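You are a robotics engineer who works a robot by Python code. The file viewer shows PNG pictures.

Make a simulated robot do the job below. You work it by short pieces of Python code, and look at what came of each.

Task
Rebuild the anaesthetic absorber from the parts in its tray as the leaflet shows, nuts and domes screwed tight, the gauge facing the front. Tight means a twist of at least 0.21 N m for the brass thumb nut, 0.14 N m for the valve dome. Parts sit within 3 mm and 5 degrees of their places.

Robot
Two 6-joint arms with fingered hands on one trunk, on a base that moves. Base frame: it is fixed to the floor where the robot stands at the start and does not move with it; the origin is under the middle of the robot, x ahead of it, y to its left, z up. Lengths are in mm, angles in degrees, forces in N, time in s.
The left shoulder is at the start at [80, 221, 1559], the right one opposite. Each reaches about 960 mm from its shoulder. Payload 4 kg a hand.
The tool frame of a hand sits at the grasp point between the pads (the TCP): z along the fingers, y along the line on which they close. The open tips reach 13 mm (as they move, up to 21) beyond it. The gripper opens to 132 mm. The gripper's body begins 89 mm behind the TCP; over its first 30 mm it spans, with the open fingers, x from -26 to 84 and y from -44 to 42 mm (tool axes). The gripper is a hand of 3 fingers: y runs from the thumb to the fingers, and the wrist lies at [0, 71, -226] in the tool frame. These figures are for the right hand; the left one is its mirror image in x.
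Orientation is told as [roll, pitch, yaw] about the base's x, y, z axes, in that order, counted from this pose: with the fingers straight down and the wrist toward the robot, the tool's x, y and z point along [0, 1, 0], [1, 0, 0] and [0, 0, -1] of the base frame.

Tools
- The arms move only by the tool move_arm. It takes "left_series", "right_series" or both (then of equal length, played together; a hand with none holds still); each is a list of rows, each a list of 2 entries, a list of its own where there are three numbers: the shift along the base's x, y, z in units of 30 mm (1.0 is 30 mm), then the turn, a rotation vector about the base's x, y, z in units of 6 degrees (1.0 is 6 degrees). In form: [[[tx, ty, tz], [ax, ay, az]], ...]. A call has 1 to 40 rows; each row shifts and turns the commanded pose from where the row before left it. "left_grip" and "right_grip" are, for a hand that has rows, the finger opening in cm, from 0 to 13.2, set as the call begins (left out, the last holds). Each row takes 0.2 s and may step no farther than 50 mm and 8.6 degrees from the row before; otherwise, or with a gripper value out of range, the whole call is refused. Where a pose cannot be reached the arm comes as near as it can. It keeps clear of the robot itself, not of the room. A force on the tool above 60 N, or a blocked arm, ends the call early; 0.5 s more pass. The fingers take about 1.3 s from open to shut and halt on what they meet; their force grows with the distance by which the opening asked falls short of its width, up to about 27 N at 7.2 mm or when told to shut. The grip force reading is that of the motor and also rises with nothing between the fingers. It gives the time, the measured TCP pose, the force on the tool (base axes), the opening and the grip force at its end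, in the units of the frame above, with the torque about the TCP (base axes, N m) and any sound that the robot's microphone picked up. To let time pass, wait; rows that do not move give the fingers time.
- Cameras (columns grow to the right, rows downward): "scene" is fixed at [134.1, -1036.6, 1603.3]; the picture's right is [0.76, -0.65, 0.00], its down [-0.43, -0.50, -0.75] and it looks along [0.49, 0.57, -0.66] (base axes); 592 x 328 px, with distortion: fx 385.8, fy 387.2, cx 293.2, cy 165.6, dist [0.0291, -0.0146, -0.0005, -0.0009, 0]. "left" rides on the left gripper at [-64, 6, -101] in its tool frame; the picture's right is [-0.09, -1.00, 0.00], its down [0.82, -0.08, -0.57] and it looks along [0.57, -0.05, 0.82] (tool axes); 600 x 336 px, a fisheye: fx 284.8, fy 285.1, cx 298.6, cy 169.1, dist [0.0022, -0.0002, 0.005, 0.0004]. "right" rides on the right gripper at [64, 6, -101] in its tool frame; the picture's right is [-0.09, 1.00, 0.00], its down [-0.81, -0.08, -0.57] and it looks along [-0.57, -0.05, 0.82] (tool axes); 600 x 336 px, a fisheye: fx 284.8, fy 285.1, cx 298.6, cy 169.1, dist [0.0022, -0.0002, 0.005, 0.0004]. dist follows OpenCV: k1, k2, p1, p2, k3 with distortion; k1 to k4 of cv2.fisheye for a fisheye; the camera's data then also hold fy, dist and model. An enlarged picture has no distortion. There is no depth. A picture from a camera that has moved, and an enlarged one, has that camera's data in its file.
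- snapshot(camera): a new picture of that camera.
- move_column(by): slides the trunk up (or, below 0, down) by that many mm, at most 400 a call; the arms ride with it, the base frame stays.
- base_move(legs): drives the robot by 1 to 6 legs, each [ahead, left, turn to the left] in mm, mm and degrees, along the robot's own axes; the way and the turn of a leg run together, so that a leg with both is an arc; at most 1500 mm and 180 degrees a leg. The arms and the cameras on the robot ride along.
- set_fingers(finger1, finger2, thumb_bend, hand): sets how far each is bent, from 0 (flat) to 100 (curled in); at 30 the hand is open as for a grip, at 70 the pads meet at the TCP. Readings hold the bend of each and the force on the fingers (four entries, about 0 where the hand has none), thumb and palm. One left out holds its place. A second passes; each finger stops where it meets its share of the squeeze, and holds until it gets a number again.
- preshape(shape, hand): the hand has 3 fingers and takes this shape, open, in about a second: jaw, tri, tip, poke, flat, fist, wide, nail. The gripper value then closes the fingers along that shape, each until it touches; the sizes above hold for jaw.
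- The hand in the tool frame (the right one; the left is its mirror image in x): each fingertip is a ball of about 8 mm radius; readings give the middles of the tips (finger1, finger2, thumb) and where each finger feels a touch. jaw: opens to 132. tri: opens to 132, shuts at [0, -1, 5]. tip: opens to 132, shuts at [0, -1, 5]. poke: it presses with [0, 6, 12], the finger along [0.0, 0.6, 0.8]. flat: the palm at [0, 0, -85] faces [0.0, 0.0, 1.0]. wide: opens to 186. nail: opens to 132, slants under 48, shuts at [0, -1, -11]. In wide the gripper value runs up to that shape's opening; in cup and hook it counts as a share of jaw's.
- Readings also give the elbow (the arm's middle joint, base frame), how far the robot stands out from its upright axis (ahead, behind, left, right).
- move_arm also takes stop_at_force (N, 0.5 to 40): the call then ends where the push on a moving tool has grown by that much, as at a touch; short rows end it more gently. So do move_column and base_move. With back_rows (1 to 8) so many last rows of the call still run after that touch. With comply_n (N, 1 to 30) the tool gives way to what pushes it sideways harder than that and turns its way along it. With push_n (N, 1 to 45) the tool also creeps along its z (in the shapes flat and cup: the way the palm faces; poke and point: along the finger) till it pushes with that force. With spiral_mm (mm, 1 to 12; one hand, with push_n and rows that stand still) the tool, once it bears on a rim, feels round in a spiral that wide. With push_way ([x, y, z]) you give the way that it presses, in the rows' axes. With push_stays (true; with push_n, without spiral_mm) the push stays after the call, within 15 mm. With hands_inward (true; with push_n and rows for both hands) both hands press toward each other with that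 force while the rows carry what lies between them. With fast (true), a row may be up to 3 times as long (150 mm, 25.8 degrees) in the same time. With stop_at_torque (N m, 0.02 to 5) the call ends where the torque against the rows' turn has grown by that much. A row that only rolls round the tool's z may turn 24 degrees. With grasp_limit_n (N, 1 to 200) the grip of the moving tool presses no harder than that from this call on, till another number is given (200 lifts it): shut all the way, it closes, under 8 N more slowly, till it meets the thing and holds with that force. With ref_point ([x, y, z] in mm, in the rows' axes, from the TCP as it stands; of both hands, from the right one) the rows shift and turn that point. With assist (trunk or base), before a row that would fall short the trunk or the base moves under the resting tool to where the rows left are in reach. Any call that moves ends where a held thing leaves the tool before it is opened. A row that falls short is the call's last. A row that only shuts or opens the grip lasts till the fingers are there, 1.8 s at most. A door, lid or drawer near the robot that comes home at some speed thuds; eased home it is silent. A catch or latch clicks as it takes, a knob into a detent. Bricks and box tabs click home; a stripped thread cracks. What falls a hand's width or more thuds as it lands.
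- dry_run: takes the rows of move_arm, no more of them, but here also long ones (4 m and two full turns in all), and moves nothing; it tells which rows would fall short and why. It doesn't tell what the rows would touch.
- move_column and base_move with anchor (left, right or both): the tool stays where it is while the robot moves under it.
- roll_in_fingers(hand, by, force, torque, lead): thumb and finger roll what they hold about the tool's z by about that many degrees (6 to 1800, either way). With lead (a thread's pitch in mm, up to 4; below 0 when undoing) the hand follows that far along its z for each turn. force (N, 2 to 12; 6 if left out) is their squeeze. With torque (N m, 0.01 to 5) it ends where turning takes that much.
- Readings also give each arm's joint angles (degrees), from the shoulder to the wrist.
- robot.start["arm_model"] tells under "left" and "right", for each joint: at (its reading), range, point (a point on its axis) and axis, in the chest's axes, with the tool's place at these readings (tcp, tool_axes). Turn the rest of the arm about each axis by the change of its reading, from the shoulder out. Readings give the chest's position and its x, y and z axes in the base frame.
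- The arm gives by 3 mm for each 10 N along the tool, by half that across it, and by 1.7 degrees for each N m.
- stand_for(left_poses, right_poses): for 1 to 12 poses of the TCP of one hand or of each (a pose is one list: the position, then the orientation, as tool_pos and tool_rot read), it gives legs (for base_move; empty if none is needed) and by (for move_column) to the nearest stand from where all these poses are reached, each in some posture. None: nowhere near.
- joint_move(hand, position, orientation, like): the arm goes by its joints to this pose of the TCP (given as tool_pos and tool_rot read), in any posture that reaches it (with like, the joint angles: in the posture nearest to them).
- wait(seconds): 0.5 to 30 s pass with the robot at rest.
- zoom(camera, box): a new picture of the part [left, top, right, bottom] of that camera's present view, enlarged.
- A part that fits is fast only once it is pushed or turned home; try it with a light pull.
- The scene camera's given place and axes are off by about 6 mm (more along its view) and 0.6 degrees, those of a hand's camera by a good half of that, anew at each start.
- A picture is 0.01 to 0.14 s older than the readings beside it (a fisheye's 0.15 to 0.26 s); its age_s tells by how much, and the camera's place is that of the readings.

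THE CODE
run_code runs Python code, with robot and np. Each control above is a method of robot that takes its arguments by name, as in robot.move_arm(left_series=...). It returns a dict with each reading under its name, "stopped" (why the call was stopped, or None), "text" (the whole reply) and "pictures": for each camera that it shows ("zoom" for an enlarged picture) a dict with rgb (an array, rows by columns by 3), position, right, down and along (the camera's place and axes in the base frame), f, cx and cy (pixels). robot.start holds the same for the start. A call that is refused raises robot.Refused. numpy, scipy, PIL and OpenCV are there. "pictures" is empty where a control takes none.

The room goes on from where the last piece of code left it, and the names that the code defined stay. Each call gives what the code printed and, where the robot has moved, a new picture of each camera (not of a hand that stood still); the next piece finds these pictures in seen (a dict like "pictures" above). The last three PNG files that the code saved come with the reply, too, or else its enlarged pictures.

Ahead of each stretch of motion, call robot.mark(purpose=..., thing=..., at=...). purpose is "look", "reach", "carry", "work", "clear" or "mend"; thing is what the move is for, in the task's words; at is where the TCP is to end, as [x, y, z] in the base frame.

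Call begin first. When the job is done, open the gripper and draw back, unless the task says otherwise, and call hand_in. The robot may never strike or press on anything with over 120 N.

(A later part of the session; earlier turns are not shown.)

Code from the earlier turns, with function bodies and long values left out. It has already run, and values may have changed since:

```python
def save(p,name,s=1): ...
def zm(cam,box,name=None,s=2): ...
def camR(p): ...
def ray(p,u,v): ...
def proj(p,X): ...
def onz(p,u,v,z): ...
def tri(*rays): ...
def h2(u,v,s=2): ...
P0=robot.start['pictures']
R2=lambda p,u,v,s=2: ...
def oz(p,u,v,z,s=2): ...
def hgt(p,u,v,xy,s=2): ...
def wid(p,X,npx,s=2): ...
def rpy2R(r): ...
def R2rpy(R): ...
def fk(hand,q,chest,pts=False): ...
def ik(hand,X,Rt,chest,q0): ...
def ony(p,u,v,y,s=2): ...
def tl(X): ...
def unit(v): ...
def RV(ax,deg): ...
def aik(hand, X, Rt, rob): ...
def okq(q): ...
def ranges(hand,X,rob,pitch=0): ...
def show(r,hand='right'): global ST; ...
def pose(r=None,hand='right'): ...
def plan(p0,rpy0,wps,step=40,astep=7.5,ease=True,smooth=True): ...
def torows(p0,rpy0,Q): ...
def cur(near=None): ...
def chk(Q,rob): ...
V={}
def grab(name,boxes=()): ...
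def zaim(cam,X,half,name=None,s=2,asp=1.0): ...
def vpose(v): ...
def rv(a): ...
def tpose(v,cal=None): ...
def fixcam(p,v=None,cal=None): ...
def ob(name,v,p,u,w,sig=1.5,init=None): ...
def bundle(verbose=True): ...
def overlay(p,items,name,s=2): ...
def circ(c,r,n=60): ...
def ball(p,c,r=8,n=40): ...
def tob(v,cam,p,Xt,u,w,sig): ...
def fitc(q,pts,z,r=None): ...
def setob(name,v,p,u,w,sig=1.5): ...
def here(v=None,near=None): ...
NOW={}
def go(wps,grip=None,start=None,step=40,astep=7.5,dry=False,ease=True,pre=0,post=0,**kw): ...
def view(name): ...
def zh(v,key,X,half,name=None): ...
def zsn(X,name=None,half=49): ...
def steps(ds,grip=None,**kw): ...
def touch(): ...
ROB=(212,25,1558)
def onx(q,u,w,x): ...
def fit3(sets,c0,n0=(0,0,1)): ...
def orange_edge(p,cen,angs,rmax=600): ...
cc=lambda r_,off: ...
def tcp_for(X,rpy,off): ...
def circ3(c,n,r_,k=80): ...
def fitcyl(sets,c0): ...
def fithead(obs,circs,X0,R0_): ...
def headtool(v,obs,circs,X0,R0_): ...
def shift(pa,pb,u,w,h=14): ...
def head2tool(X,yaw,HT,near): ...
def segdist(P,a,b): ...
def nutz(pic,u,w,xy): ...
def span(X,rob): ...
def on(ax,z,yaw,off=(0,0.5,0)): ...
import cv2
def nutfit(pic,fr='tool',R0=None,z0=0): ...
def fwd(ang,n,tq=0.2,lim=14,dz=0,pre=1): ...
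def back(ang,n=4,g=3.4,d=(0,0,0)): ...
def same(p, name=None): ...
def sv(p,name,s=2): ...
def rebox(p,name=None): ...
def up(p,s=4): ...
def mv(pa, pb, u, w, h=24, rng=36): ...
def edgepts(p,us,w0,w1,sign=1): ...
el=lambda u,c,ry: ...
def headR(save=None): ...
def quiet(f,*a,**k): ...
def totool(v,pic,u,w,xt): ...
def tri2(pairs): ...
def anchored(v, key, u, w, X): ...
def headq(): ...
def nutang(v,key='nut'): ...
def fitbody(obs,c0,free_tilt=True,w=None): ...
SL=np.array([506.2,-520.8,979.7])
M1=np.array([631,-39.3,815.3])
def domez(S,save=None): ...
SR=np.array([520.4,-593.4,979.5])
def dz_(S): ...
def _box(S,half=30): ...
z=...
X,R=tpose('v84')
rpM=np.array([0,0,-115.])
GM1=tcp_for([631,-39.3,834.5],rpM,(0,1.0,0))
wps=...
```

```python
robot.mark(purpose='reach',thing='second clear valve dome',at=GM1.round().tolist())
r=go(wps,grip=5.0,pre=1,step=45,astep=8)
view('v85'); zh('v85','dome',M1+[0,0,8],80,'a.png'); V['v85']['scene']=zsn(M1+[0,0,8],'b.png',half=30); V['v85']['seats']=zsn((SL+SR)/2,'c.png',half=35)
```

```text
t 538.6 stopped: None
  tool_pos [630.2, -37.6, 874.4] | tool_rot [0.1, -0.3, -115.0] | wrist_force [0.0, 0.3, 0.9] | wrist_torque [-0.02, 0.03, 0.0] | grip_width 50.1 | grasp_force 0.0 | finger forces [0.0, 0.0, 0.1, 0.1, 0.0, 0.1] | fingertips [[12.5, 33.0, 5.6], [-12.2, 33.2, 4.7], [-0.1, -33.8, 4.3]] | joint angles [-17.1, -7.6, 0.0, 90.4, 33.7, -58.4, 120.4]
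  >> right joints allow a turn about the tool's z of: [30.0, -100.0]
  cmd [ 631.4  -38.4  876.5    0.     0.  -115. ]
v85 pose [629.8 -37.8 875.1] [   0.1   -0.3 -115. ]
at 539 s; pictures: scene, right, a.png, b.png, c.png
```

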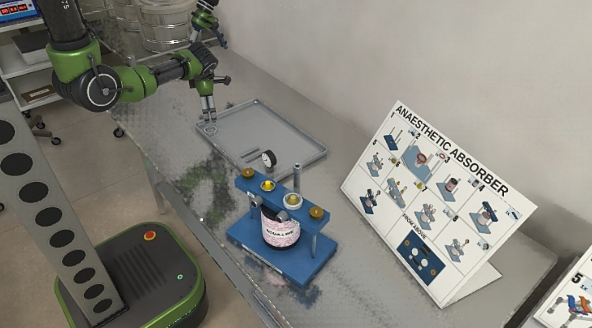

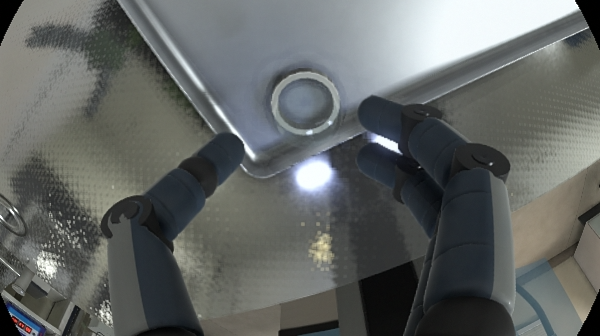

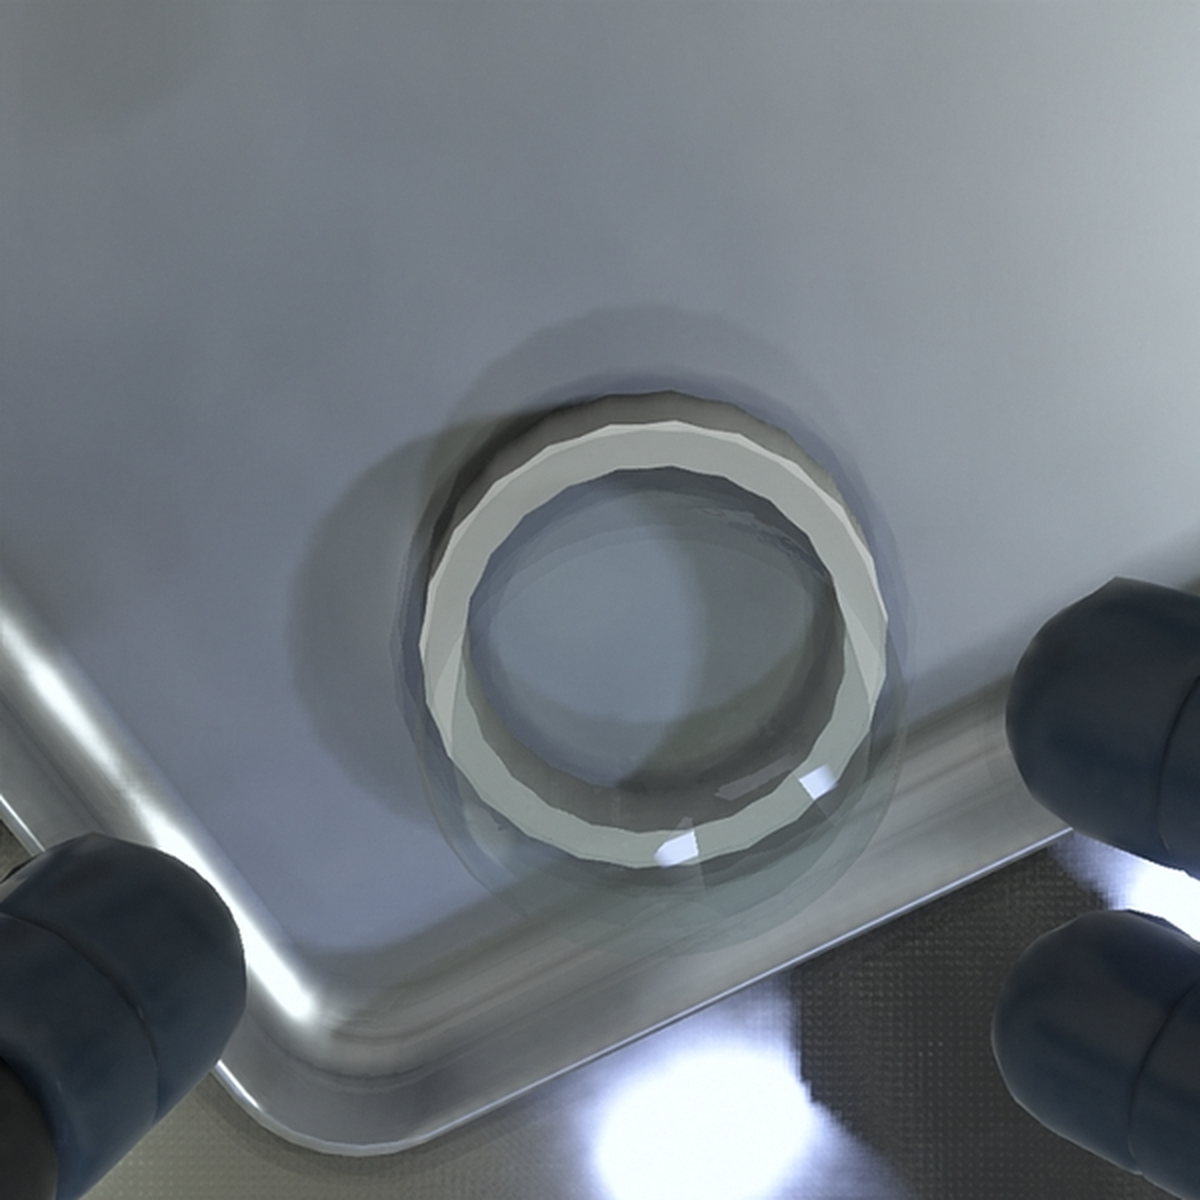

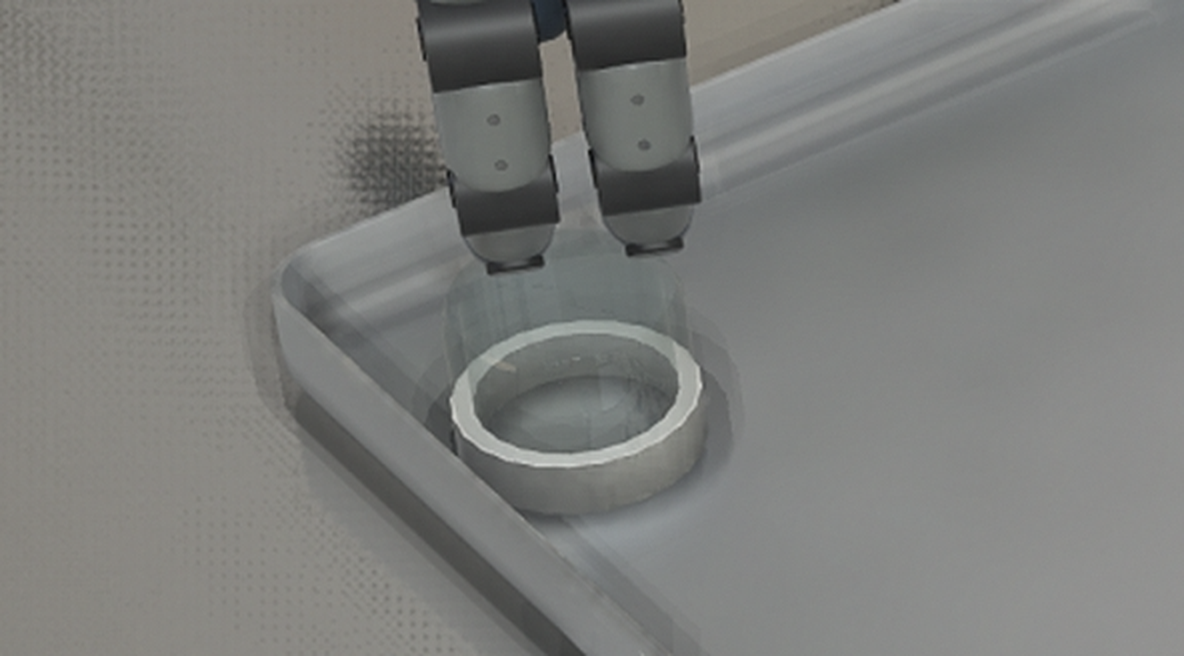

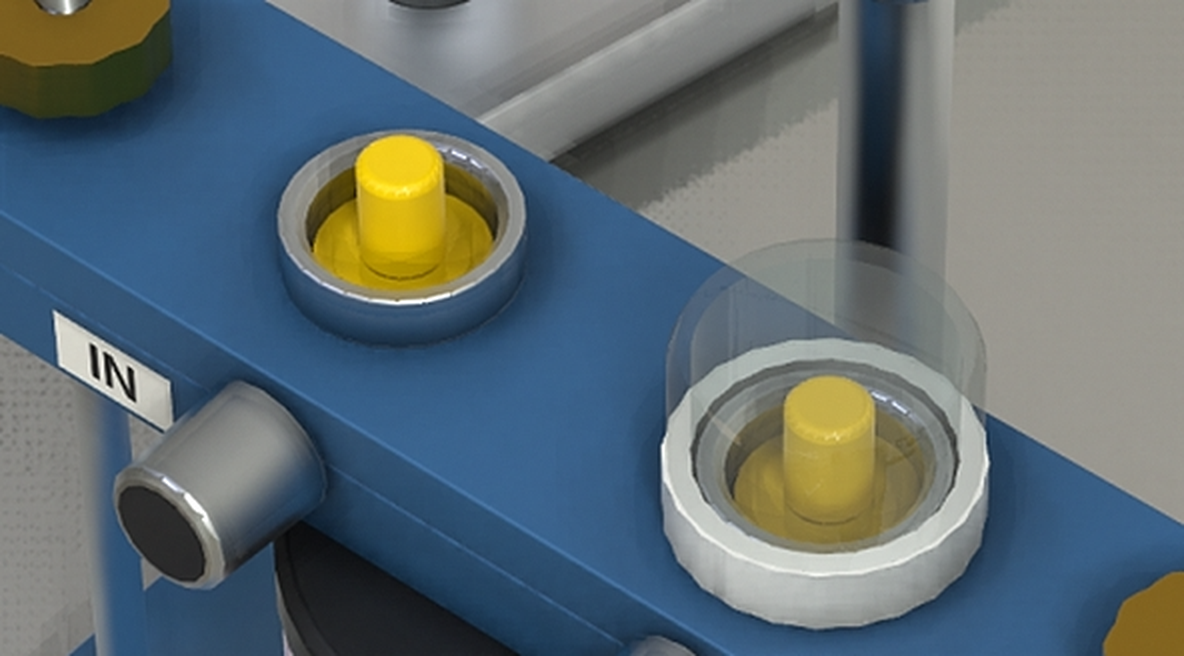

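```python
qh=fixcam(V['v85']['z']['dome'],'v85')
ho=[(420,645),(447,532),(542,448),(672,420),(790,462),(868,550),(888,620),(862,745),(765,835),(640,868),(525,838),(440,735)]
print(fitc(qh,ho,815.0)[:3], fitc(qh,ho,816.0)[:3])
print('rim',[oz(qh,u,w,823).round(1) for u,w in ((1060,832),(800,958),(450,1132),(220,1065),(0,795))])
```

```text
(array([624.6, -39.6, 815. ]), np.float64(21.36), 0.38) (array([625. , -39.7, 816. ]), np.float64(21.23), 0.38)
rim [array([594., -65., 823.]), array([594.2, -38.3, 823. ]), array([594. ,   1.8, 823. ]), array([612.6,  17. , 823. ]), array([646.3,  16.3, 823. ])]
at 539 s; pictures: none, as the robot has not moved
```

```python
qs=fixcam(V['v85']['scene']); so=[(451,405),(480,352),(580,321),(670,340),(704,385),(670,440),(560,467),(485,450)]
print(fitc(qs,so,815)[:3]); print(fitbody([(qh,ho,21.6,0),(qs,so,21.4,0)],M1,False))
NOW['pose']=here('v85',-115)
M1=np.array([624.8,-39.6,815.0]); rpM=np.array([0,0,-95.]); GM1=tcp_for([624.8,-39.6,834.0],rpM,(0,1.0,0))
wps=[(GM1+[0,0,22],[0,0,-97]),(GM1,rpM)]
r=go(wps,step=9,astep=6,stop_at_force=6)
view('v86'); zh('v86','dome',M1+[0,0,8],80,'a.png')
```

```text
(array([623.5, -41.3, 815. ]), np.float64(21.69), 0.78)
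(array([624.2, -39.4, 813.5]), array([0., 0., 1.]), 0.0, array([-0.2,  0.2, -0.2, -0.2, -0.3, -0.1,  0. ,  0.1, -0.3,  0.1,  0.5, -0.3,  0.1,  0.8,  0.2, -0.2,  0.6,  1.3,  0. , -0.2]))
t 541.1 stopped: None
  tool_pos [626.6, -37.5, 834.4] | tool_rot [-0.1, 0.6, -94.7] | wrist_force [0.3, 0.2, 0.1] | wrist_torque [0.0, 0.0, 0.0] | grip_width 50.1 | grasp_force 0.0 | finger forces [0.0, 0.0, 0.0, 0.0, 0.0, 0.0] | fingertips [[12.5, 33.0, 5.6], [-12.2, 33.2, 4.7], [-0.1, -33.8, 4.3]] | joint angles [-14.5, -2.9, 0.0, 78.4, 42.1, -66.4, 95.0]
  >> right joints allow a turn about the tool's z of: [50.0, -290.0]
  cmd [624.9 -38.6 834.    0.    0.  -95. ]
v86 pose [626.3 -37.6 835.1] [ -0.    0.6 -94.7]
at 541 s; pictures: scene, right, a.png
```

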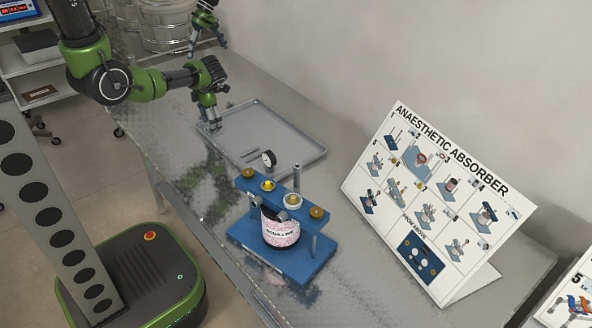

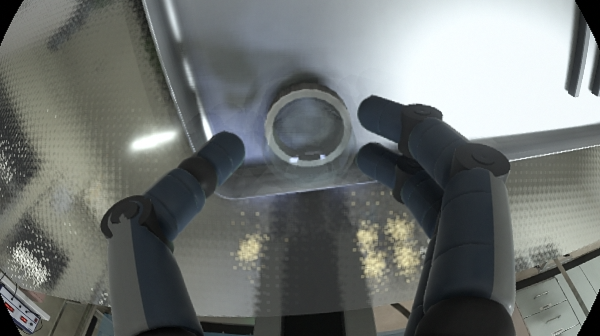

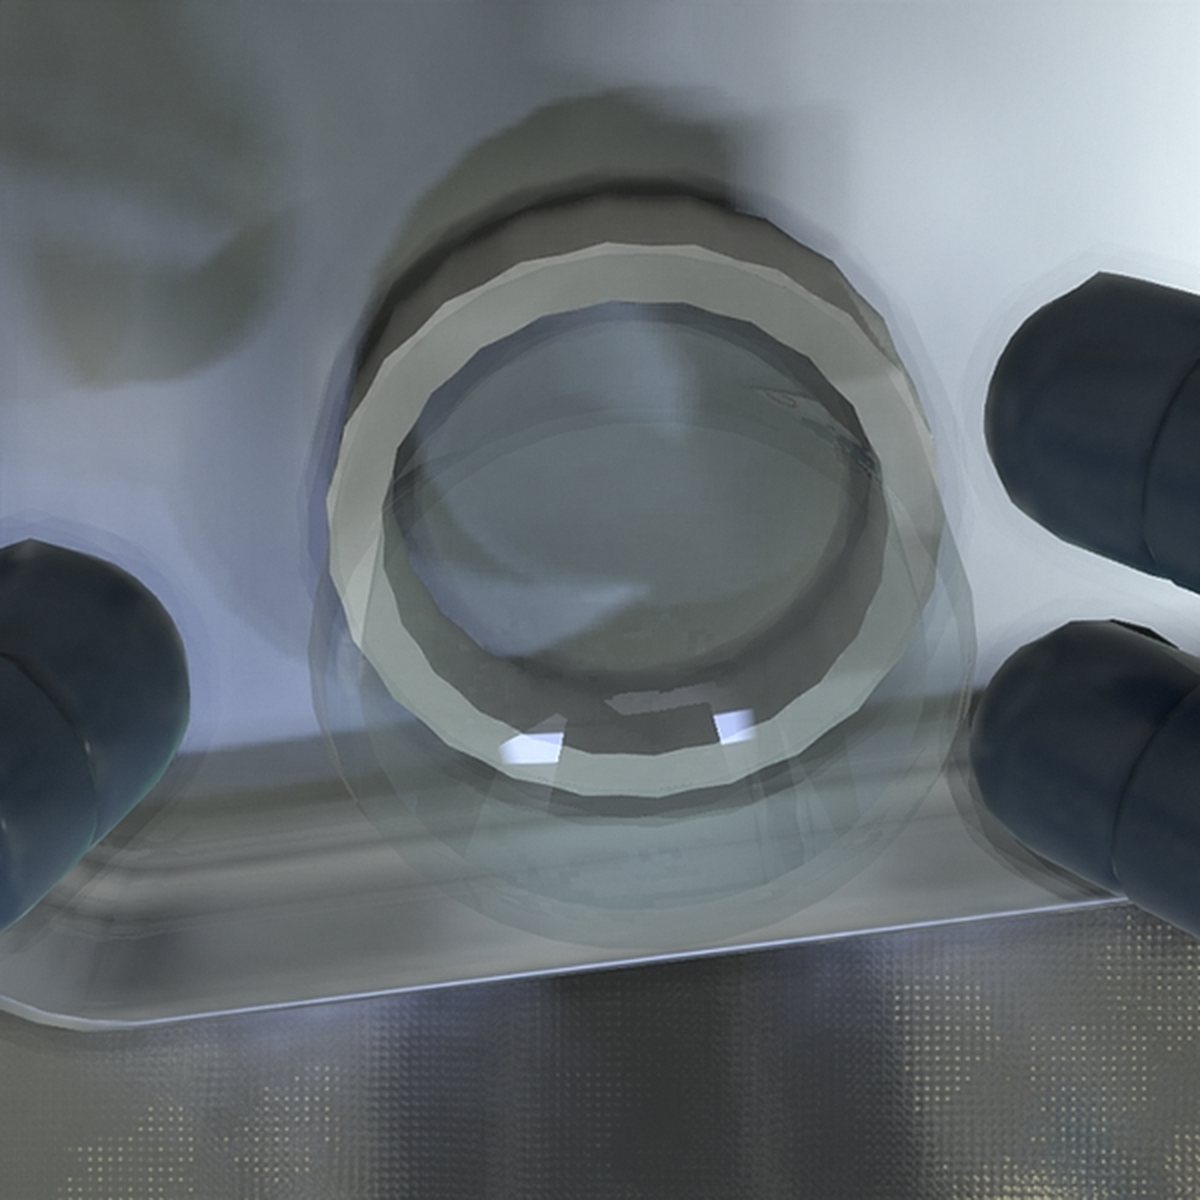

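```python
qt=fixcam(V['v86']['z']['dome'],'tool')
ho=[(327,503),(345,428),(386,358),(447,300),(525,259),(608,242),(694,244),(773,268),(843,312),(893,372),(930,440),(932,590),(852,712),(726,783),(652,797),(578,791),(448,745),(395,697),(354,642)]
fits=[fitc(qt,ho,z) for z in (19,20,21,22)]; print([(f[0],f[1]) for f in fits])
z=np.interp(21.8,[f[1] for f in fits],[19,20,21,22]); c=fitc(qt,ho,z)[0]; print(c)
R=rpy2R([0,0,-95]); d=R@np.array([c[0],c[1]-1.0,c[2]-19.0]); print(d)
r=steps([d.tolist(),[0,0,0],[0,0,0]],grip=0,grasp_limit_n=10); touch()
robot.mark(purpose='carry',thing='second clear valve dome',at=[506,-521,1005])
r=steps([6,10,14,18]); touch()
view('v87'); X,R=tpose('v87'); zh('v87','dome',X+[0,0,-14],80,'a.png')
```

```text
[(array([-1. ,  4.1, 19. ]), np.float64(21.28)), (array([-1.5,  4. , 20. ]), np.float64(21.45)), (array([-2.,  4., 21.]), np.float64(21.62)), (array([-2.5,  4. , 22. ]), np.float64(21.8))]
[-2.5  4.  22. ]
[-2.8 -2.8 -3. ]
t 542.2 stopped: None
  tool_pos [624.8, -39.6, 832.4] | tool_rot [-0.1, 0.6, -94.7] | wrist_force [0.1, -0.2, 0.2] | wrist_torque [0.01, 0.03, -0.02] | grip_width 35.8 | grasp_force 10.1 | finger forces [4.3, 4.2, 0.0, 0.1, 8.4, 0.0] | fingertips [[12.6, 25.9, 4.7], [-12.4, 25.7, 4.9], [-0.1, -26.0, 3.7]] | joint angles [-14.2, -3.3, 0.0, 78.4, 42.2, -66.3, 94.3]
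  >> right joints allow a turn about the tool's z of: [50.0, -290.0]
  touch [[10.7, 19.8, 4.6], [-10.4, 21.1, 5.6], [-1.1, -20.1, 3.8]] mean force [0.38, -0.1, 0.41]
t 543.5 stopped: None
  tool_pos [625.0, -40.5, 878.9] | tool_rot [0.0, 0.6, -94.7] | wrist_force [0.0, 0.0, 0.4] | wrist_torque [-0.02, -0.03, 0.02] | grip_width 36.5 | grasp_force 10.1 | finger forces [5.3, 4.7, 0.1, 0.0, 10.0, 0.1] | fingertips [[12.6, 25.9, 4.7], [-12.4, 25.7, 4.9], [-0.1, -26.0, 3.7]] | joint angles [-14.0, -5.5, 0.0, 88.8, 40.2, -72.7, 100.0]
  >> right joints allow a turn about the tool's z of: [50.0, -80.0]
  touch [[10.5, 19.7, 5.0], [-9.5, 21.0, 4.7], [-1.3, -19.6, 4.0]] mean force None
v87 pose [624.9 -40.4 878.7] [ -0.    0.6 -94.7]
at 544 s; pictures: scene, right, a.png
```

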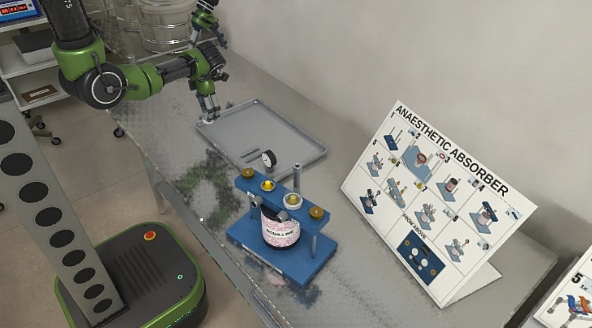

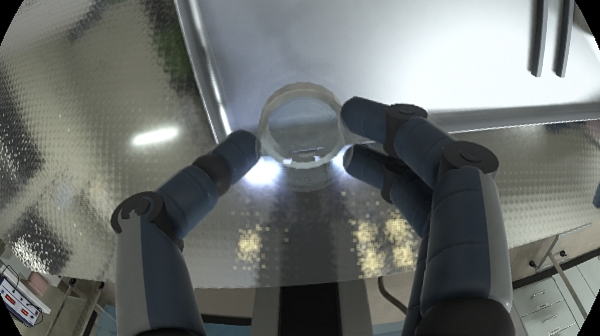

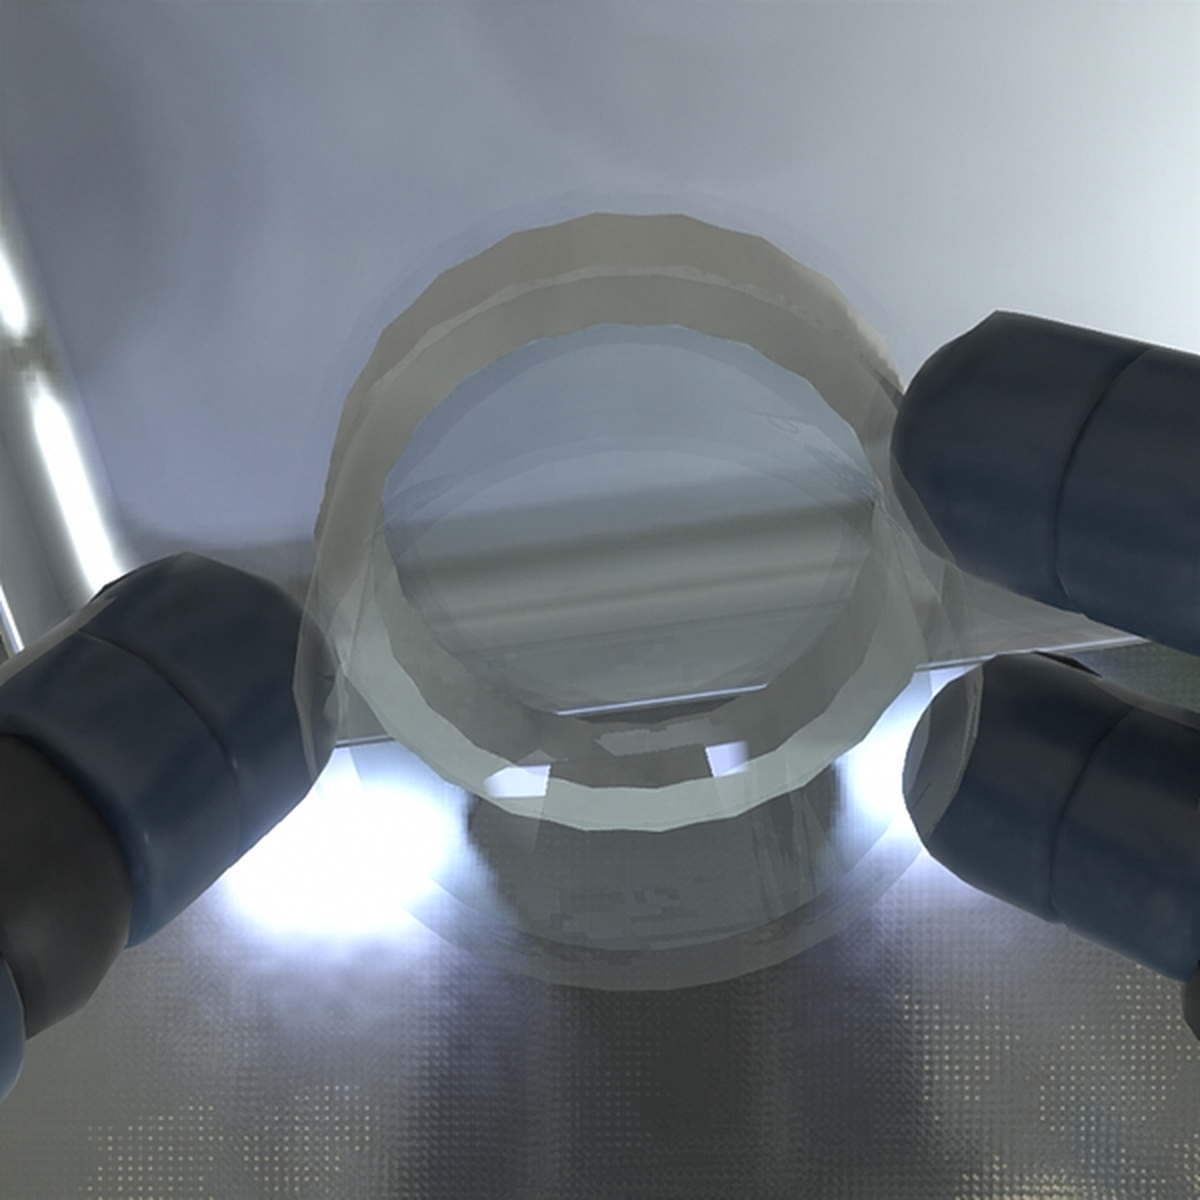

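```python
NOW['pose']=here('v87',-95)
rpS=np.array([0,0,-146.]); H=tcp_for([SL[0],SL[1],1033],rpS,(-0.3,1.0,0))
wps=[([622,-100,940],[0,0,-108]),([595,-270,1020],[0,0,-136]),([535,-430,1044],[0,0,-149]),(H,rpS)]
go(wps,dry=True,step=40)
r=go(wps,step=40); touch()
view('v88'); X,R=tpose('v88'); zh('v88','dome',X+[0,0,-26],80,'a.png'); V['v88']['scene']=zsn(X+[0,0,-36],'b.png',half=30)
```

```text
[625. -53. 894.  -0.   0. -98.] [-12.  -7.   0.  93.  39. -74. 103.] 551 
[ 623.  -79.  922.   -0.    0. -104.] [ -9.  -9.   0. 100.  38. -76. 108.] 520 
[ 621. -109.  947.    0.    0. -110.] [ -4. -11.   0. 106.  37. -79. 111.] 493 
[ 618. -142.  967.    0.    0. -116.] [  2. -13.   0. 111.  36. -81. 114.] 470 
[ 613. -176.  986.    0.    0. -122.] [  8. -14.   0. 115.  36. -83. 116.] 451 
[ 607. -211. 1001.    0.    0. -128.] [ 15. -15.   0. 118.  36. -86. 116.] 435 
[ 600. -248. 1014.    0.    0. -133.] [ 22. -15.   0. 120.  36. -88. 116.] 424 
[ 591. -284. 1023.    0.    0. -138.] [ 29. -14.   0. 121.  37. -91. 115.] 420 
[ 579. -321. 1031.    0.    0. -142.] [ 36. -13.   0. 122.  38. -94. 114.] 417 
[ 565. -356. 1038.    0.    0. -145.] [ 43. -12.   0. 122.  39. -97. 112.] 417 
[ 549. -392. 1042.    0.    0. -148.] [  49.  -10.    0.  121.   40. -101.  110.] 423 
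[ 536. -428. 1044.    0.    0. -149.] [  55.   -7.    0.  118.   41. -104.  107.] 435 
[ 524. -465. 1042.    0.    0. -149.] [  60.   -3.    0.  114.   42. -107.  102.] 456 
[ 512. -502. 1037.    0.    0. -147.] [  65.    1.    0.  108.   42. -110.   97.] 482 
[ 507. -520. 1033.    0.    0. -146.] [  66.    3.    0.  105.   42. -111.   94.] 497 
15 every row is in reach
right fingertips at the last pose, as now bent (base frame): [[492.0, -546.0, 1029.0], [479.0, -526.0, 1029.0], [529.0, -507.0, 1030.0]]
t 547.3 stopped: None
  tool_pos [506.5, -523.8, 1036.2] | tool_rot [-0.2, -0.5, -146.4] | wrist_force [-0.3, -0.2, -0.4] | wrist_torque [-0.03, 0.0, 0.0] | grip_width 36.3 | grasp_force 9.6 | finger forces [5.3, 4.6, 0.1, 0.0, 9.8, 0.1] | fingertips [[12.6, 25.9, 4.7], [-12.4, 25.7, 4.9], [-0.1, -26.0, 3.7]] | joint angles [66.7, 3.6, 0.0, 105.4, 42.2, -111.1, 94.9]
  >> right joints allow a turn about the tool's z of: [80.0, 0.0]
  cmd [ 507.2 -520.5 1033.     0.     0.  -146. ]
  touch [[10.1, 20.2, 4.9], [-10.4, 21.9, 4.7], [-1.0, -20.5, 4.6]] mean force None
v88 pose [ 506.5 -523.7 1036.5] [  -0.2   -0.5 -146.4]
at 547 s; pictures: scene, right, a.png, b.png
```

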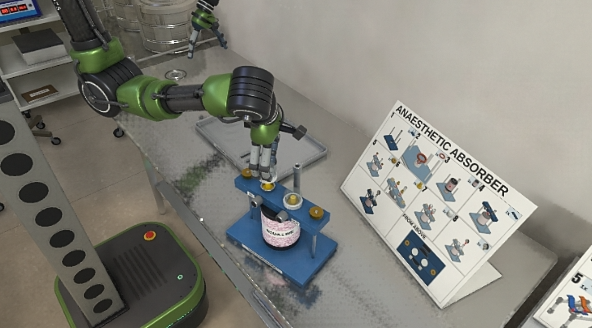

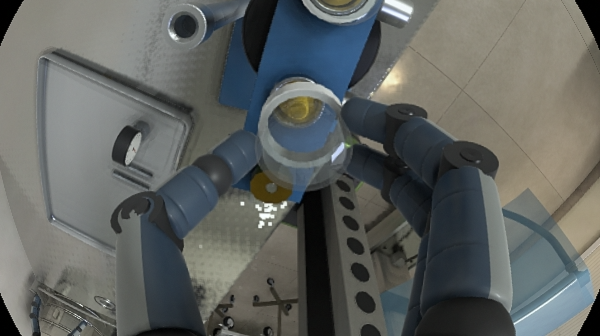

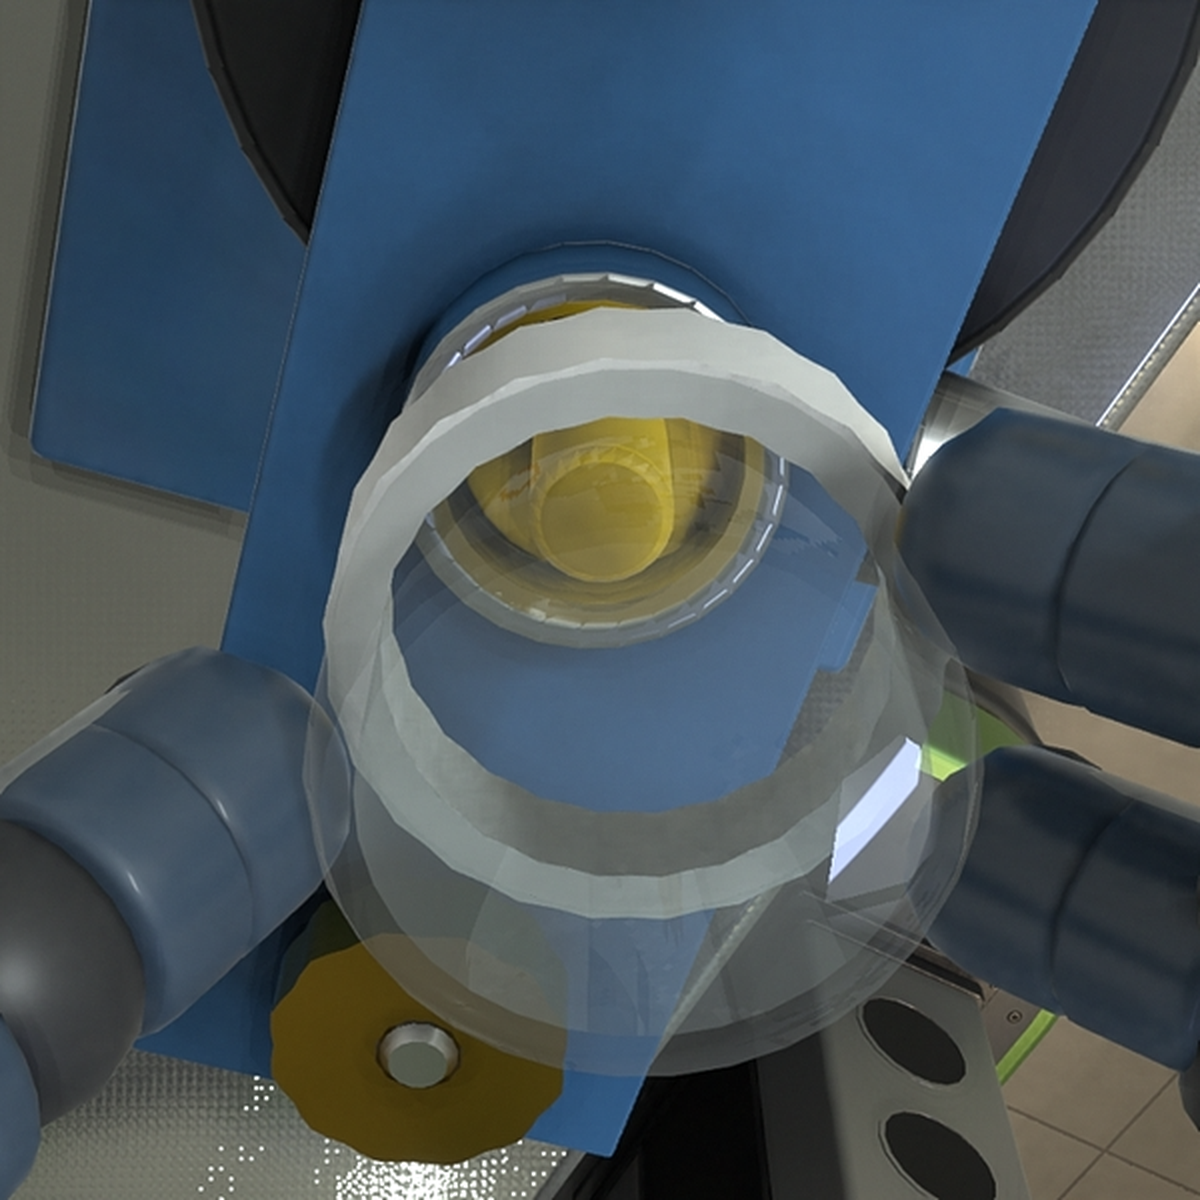

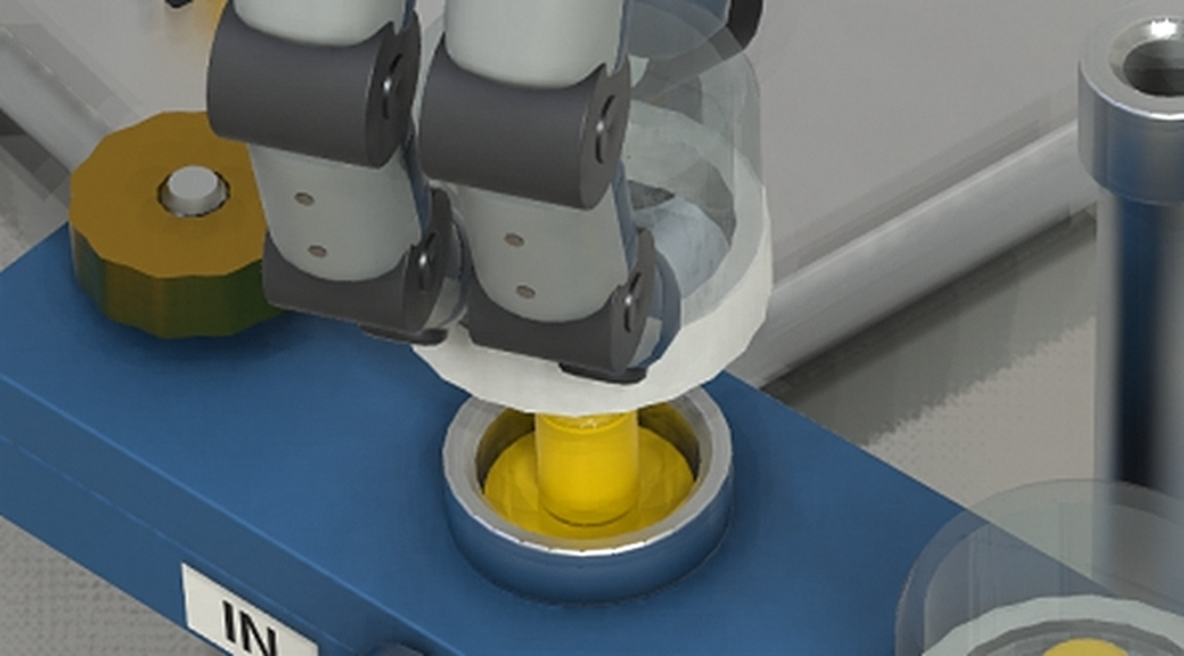

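```python
print(V['v88']['z'].keys(), V['v88'].keys())
qh=fixcam(V['v88']['z']['dome'],'v88'); qs=fixcam(V['v88']['scene'])
sv(V['v88']['z']['dome'],'a.png'); sv(V['v88']['scene'],'b.png')
seat_h=[(415,385),(450,335),(520,287),(605,273),(690,297),(790,470),(770,545),(700,618),(600,646),(500,625),(420,545)]
cb_h=[(352,492),(392,425),(452,368),(523,327),(603,308),(686,309),(766,331),(837,374),(890,435)]
ct_h=[(325,620),(517,378),(602,359),(690,360),(775,385),(667,918),(583,915),(508,897),(440,865)]
ti_h=[(393,570),(475,468),(540,432),(612,416),(682,418),(750,437),(808,478),(707,874),(637,877),(568,870),(505,843)]
cb_s=[(412,350),(440,378),(487,400),(545,413),(610,413),(668,402),(715,378),(750,345)]
seat_s=[(443,455),(470,400),(715,410),(732,460),(700,520),(590,553),(490,527)]
print('seat hand',fitc(qh,seat_h,979.7)); print('seat scene',fitc(qs,seat_s,979.7))
print('dome both',fitbody([(qh,cb_h,21.85,0),(qh,ct_h,21.85,10.3),(qh,ti_h,18,10.3),(qs,cb_s,21.85,0)],[505,-524,1008]))
print('dome both notilt',fitbody([(qh,cb_h,21.85,0),(qh,ct_h,21.85,10.3),(qh,ti_h,18,10.3),(qs,cb_s,21.85,0)],[505,-524,1008],False))
print('dome hand',fitbody([(qh,cb_h,21.85,0),(qh,ct_h,21.85,10.3),(qh,ti_h,18,10.3)],[505,-524,1008]))
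print('dome hand notilt',fitbody([(qh,cb_h,21.85,0),(qh,ct_h,21.85,10.3),(qh,ti_h,18,10.3)],[505,-524,1008],False))
print('dome scene notilt',fitbody([(qs,cb_s,21.85,0)],[505,-524,1008],False))
print(tpose('v88'))
```

```text
dict_keys(['dome']) dict_keys(['pos', 'rot', 'pic', 'tips', 'z', 'vp', 'scene'])
seat hand (array([ 506.3, -521.6,  979.7]), np.float64(16.96), 0.11, array([594.9, 470.9]))
seat scene (array([ 506.3, -521.2,  979.7]), np.float64(16.8), 0.59, array([588.6, 453. ]))
dome both (array([ 504.6, -524.9, 1009.6]), array([0., 0., 1.]), 3.2, array([ 0.2, -0.1, -0.2, -0.1, -0.1, -0.1, -0.1, -0.1, -0.3, -0.3,  0.1,  0.1,  0.3,  0.2, -0.3, -0.2,  0.1,  0.4, -0.1, -0. ,  0.2,  0.2,  0.3,
        0.3, -0.1,  0.1, -0.3, -0.1, -0.3,  0.3,  0.3, -0.1, -0.2, -0.2, -0. , -0.4, -0.7]))
dome both notilt (array([ 504.9, -524.7, 1010. ]), array([0., 0., 1.]), 0.0, array([-0.1, -0.2, -0.3, -0.1, -0.1, -0.1, -0. ,  0. , -0.1, -0.3,  0. , -0.1, -0.1, -0.2, -0.7, -0.8, -0.6, -0.2, -0. , -0. ,  0.1,  0. , -0. ,
       -0. , -0.4, -0.1, -0.7, -0.6, -0.8,  0.5,  0.4, -0.2, -0.6, -0.7, -0.5, -0.6, -0.8]))
dome hand (array([ 504.5, -524.3, 1008.4]), array([0., 0., 1.]), 1.1, array([ 0.2, -0. , -0.2, -0.1, -0.1, -0. ,  0.1,  0.1,  0. , -0.1,  0. , -0. ,  0. , -0. , -0.1, -0.2,  0.1,  0.4,  0. , -0. ,  0.1,  0.1,  0.1,
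        0.1, -0.3,  0.4, -0.2, -0.1, -0.3]))
dome hand notilt (array([ 504.6, -524.1, 1008.2]), array([0., 0., 1.]), 0.0, array([ 0.2, -0.1, -0.2, -0. , -0.1, -0. ,  0.1,  0.2,  0.1, -0. ,  0.1, -0. , -0. , -0.1, -0.1, -0.2, -0. ,  0.3,  0.1,  0. ,  0.1,  0. , -0. ,
       -0. , -0.4,  0.4, -0.1, -0.1, -0.3]))
dome scene notilt (array([ 497.9, -533.3, 1021.3]), array([0., 0., 1.]), 0.0, array([-0. ,  0.2, -0.1, -0.1, -0.1,  0.3,  0.1, -0.2]))
(array([ 506.5, -523.7, 1036.5]), array([[ 0.6, -0.8, -0. ],
       [-0.8, -0.6, -0. ],
       [-0. ,  0. , -1. ]]))
at 547 s; pictures: a.png, b.png
```

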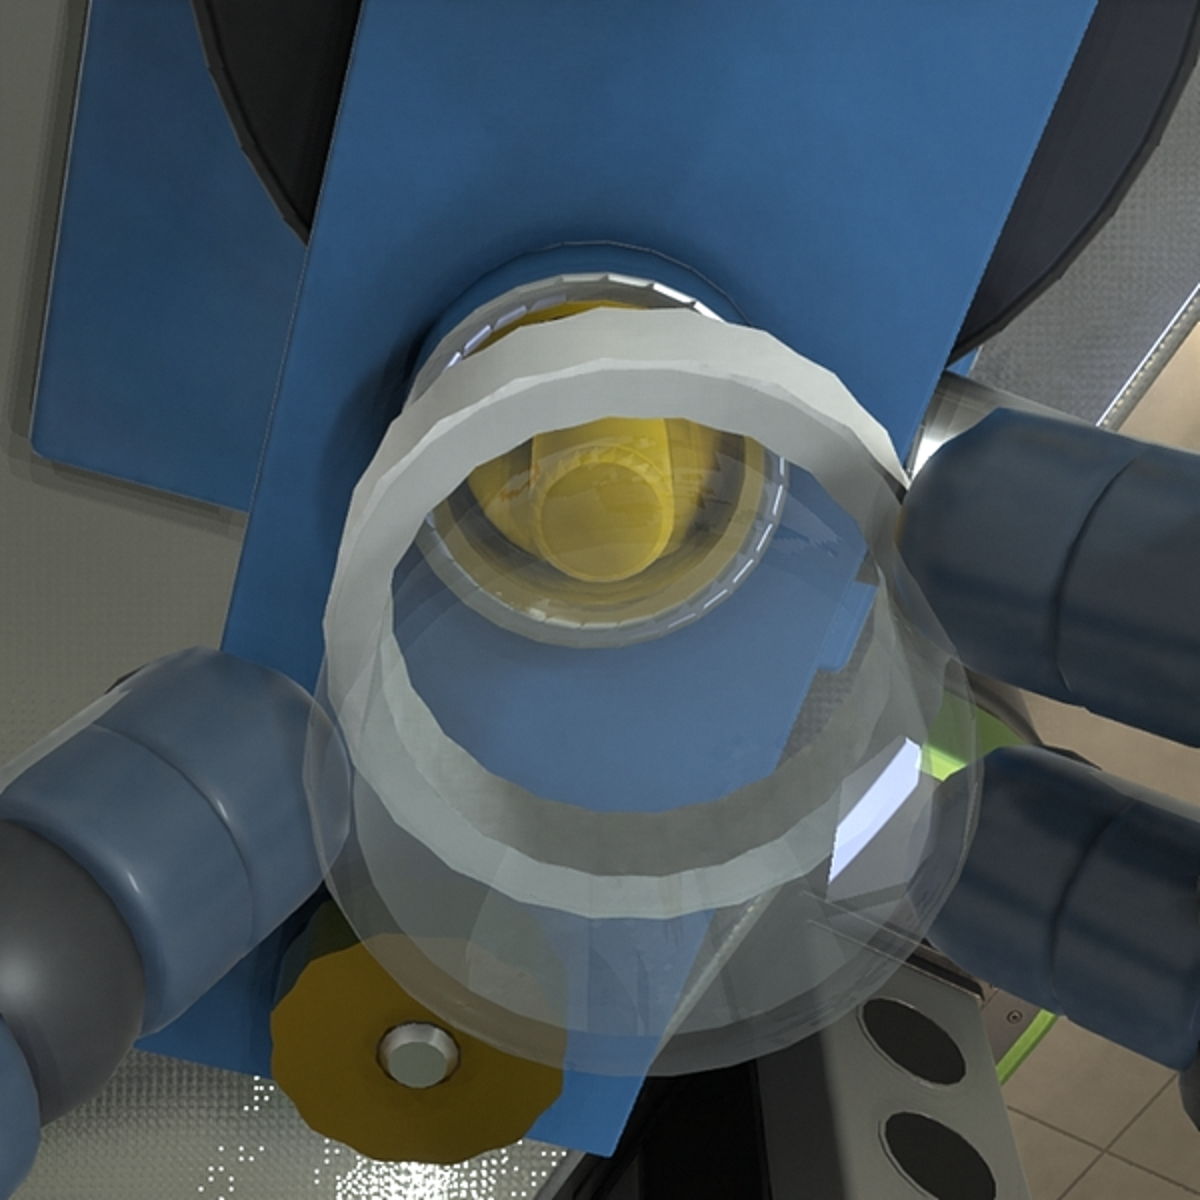

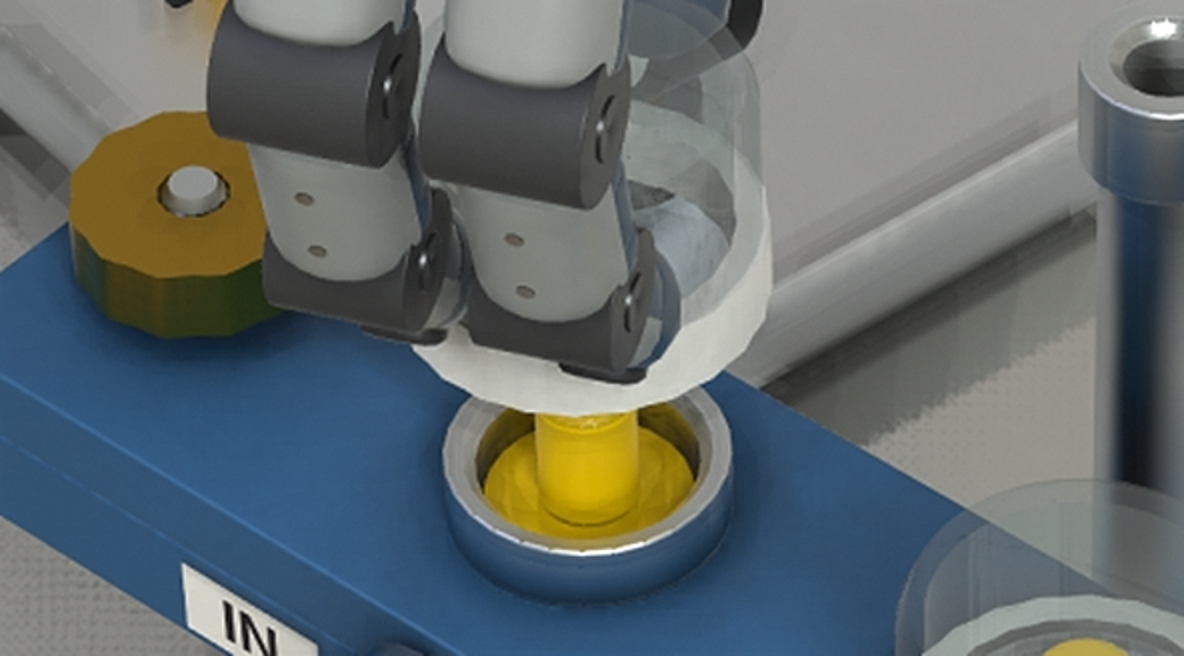

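```python
robot.mark(purpose='carry',thing='valve dome',at=[508,-521,1006])
r=steps([[0.6,1.1,-4],[0.6,1.1,-7],[0.3,0.6,-7],-4,-2],stop_at_force=4)
view('v89'); zh('v89','dome',np.array([506.2,-521,988]),42,'a.png'); V['v89']['scene']=zsn(np.array([506.2,-521,990]),'b.png',30)
S=np.array([506.2,-520.8,979.7])
```

```text
t 548.9 stopped: None
  tool_pos [508.6, -517.7, 1010.8] | tool_rot [-0.3, -0.5, -146.4] | wrist_force [0.2, 0.6, 0.0] | wrist_torque [0.0, -0.01, 0.02] | grip_width 36.3 | grasp_force 10.4 | finger forces [5.4, 4.5, 0.0, 0.0, 9.7, 0.0] | fingertips [[12.6, 25.9, 4.7], [-12.4, 25.7, 4.9], [-0.1, -26.0, 3.7]] | joint angles [66.2, 2.4, 0.0, 102.5, 41.2, -107.7, 92.5]
  >> right joints allow a turn about the tool's z of: [80.0, -10.0]
v89 pose [ 508.1 -517.8 1011.3] [  -0.3   -0.5 -146.4]
at 549 s; pictures: scene, right, a.png, b.png
```

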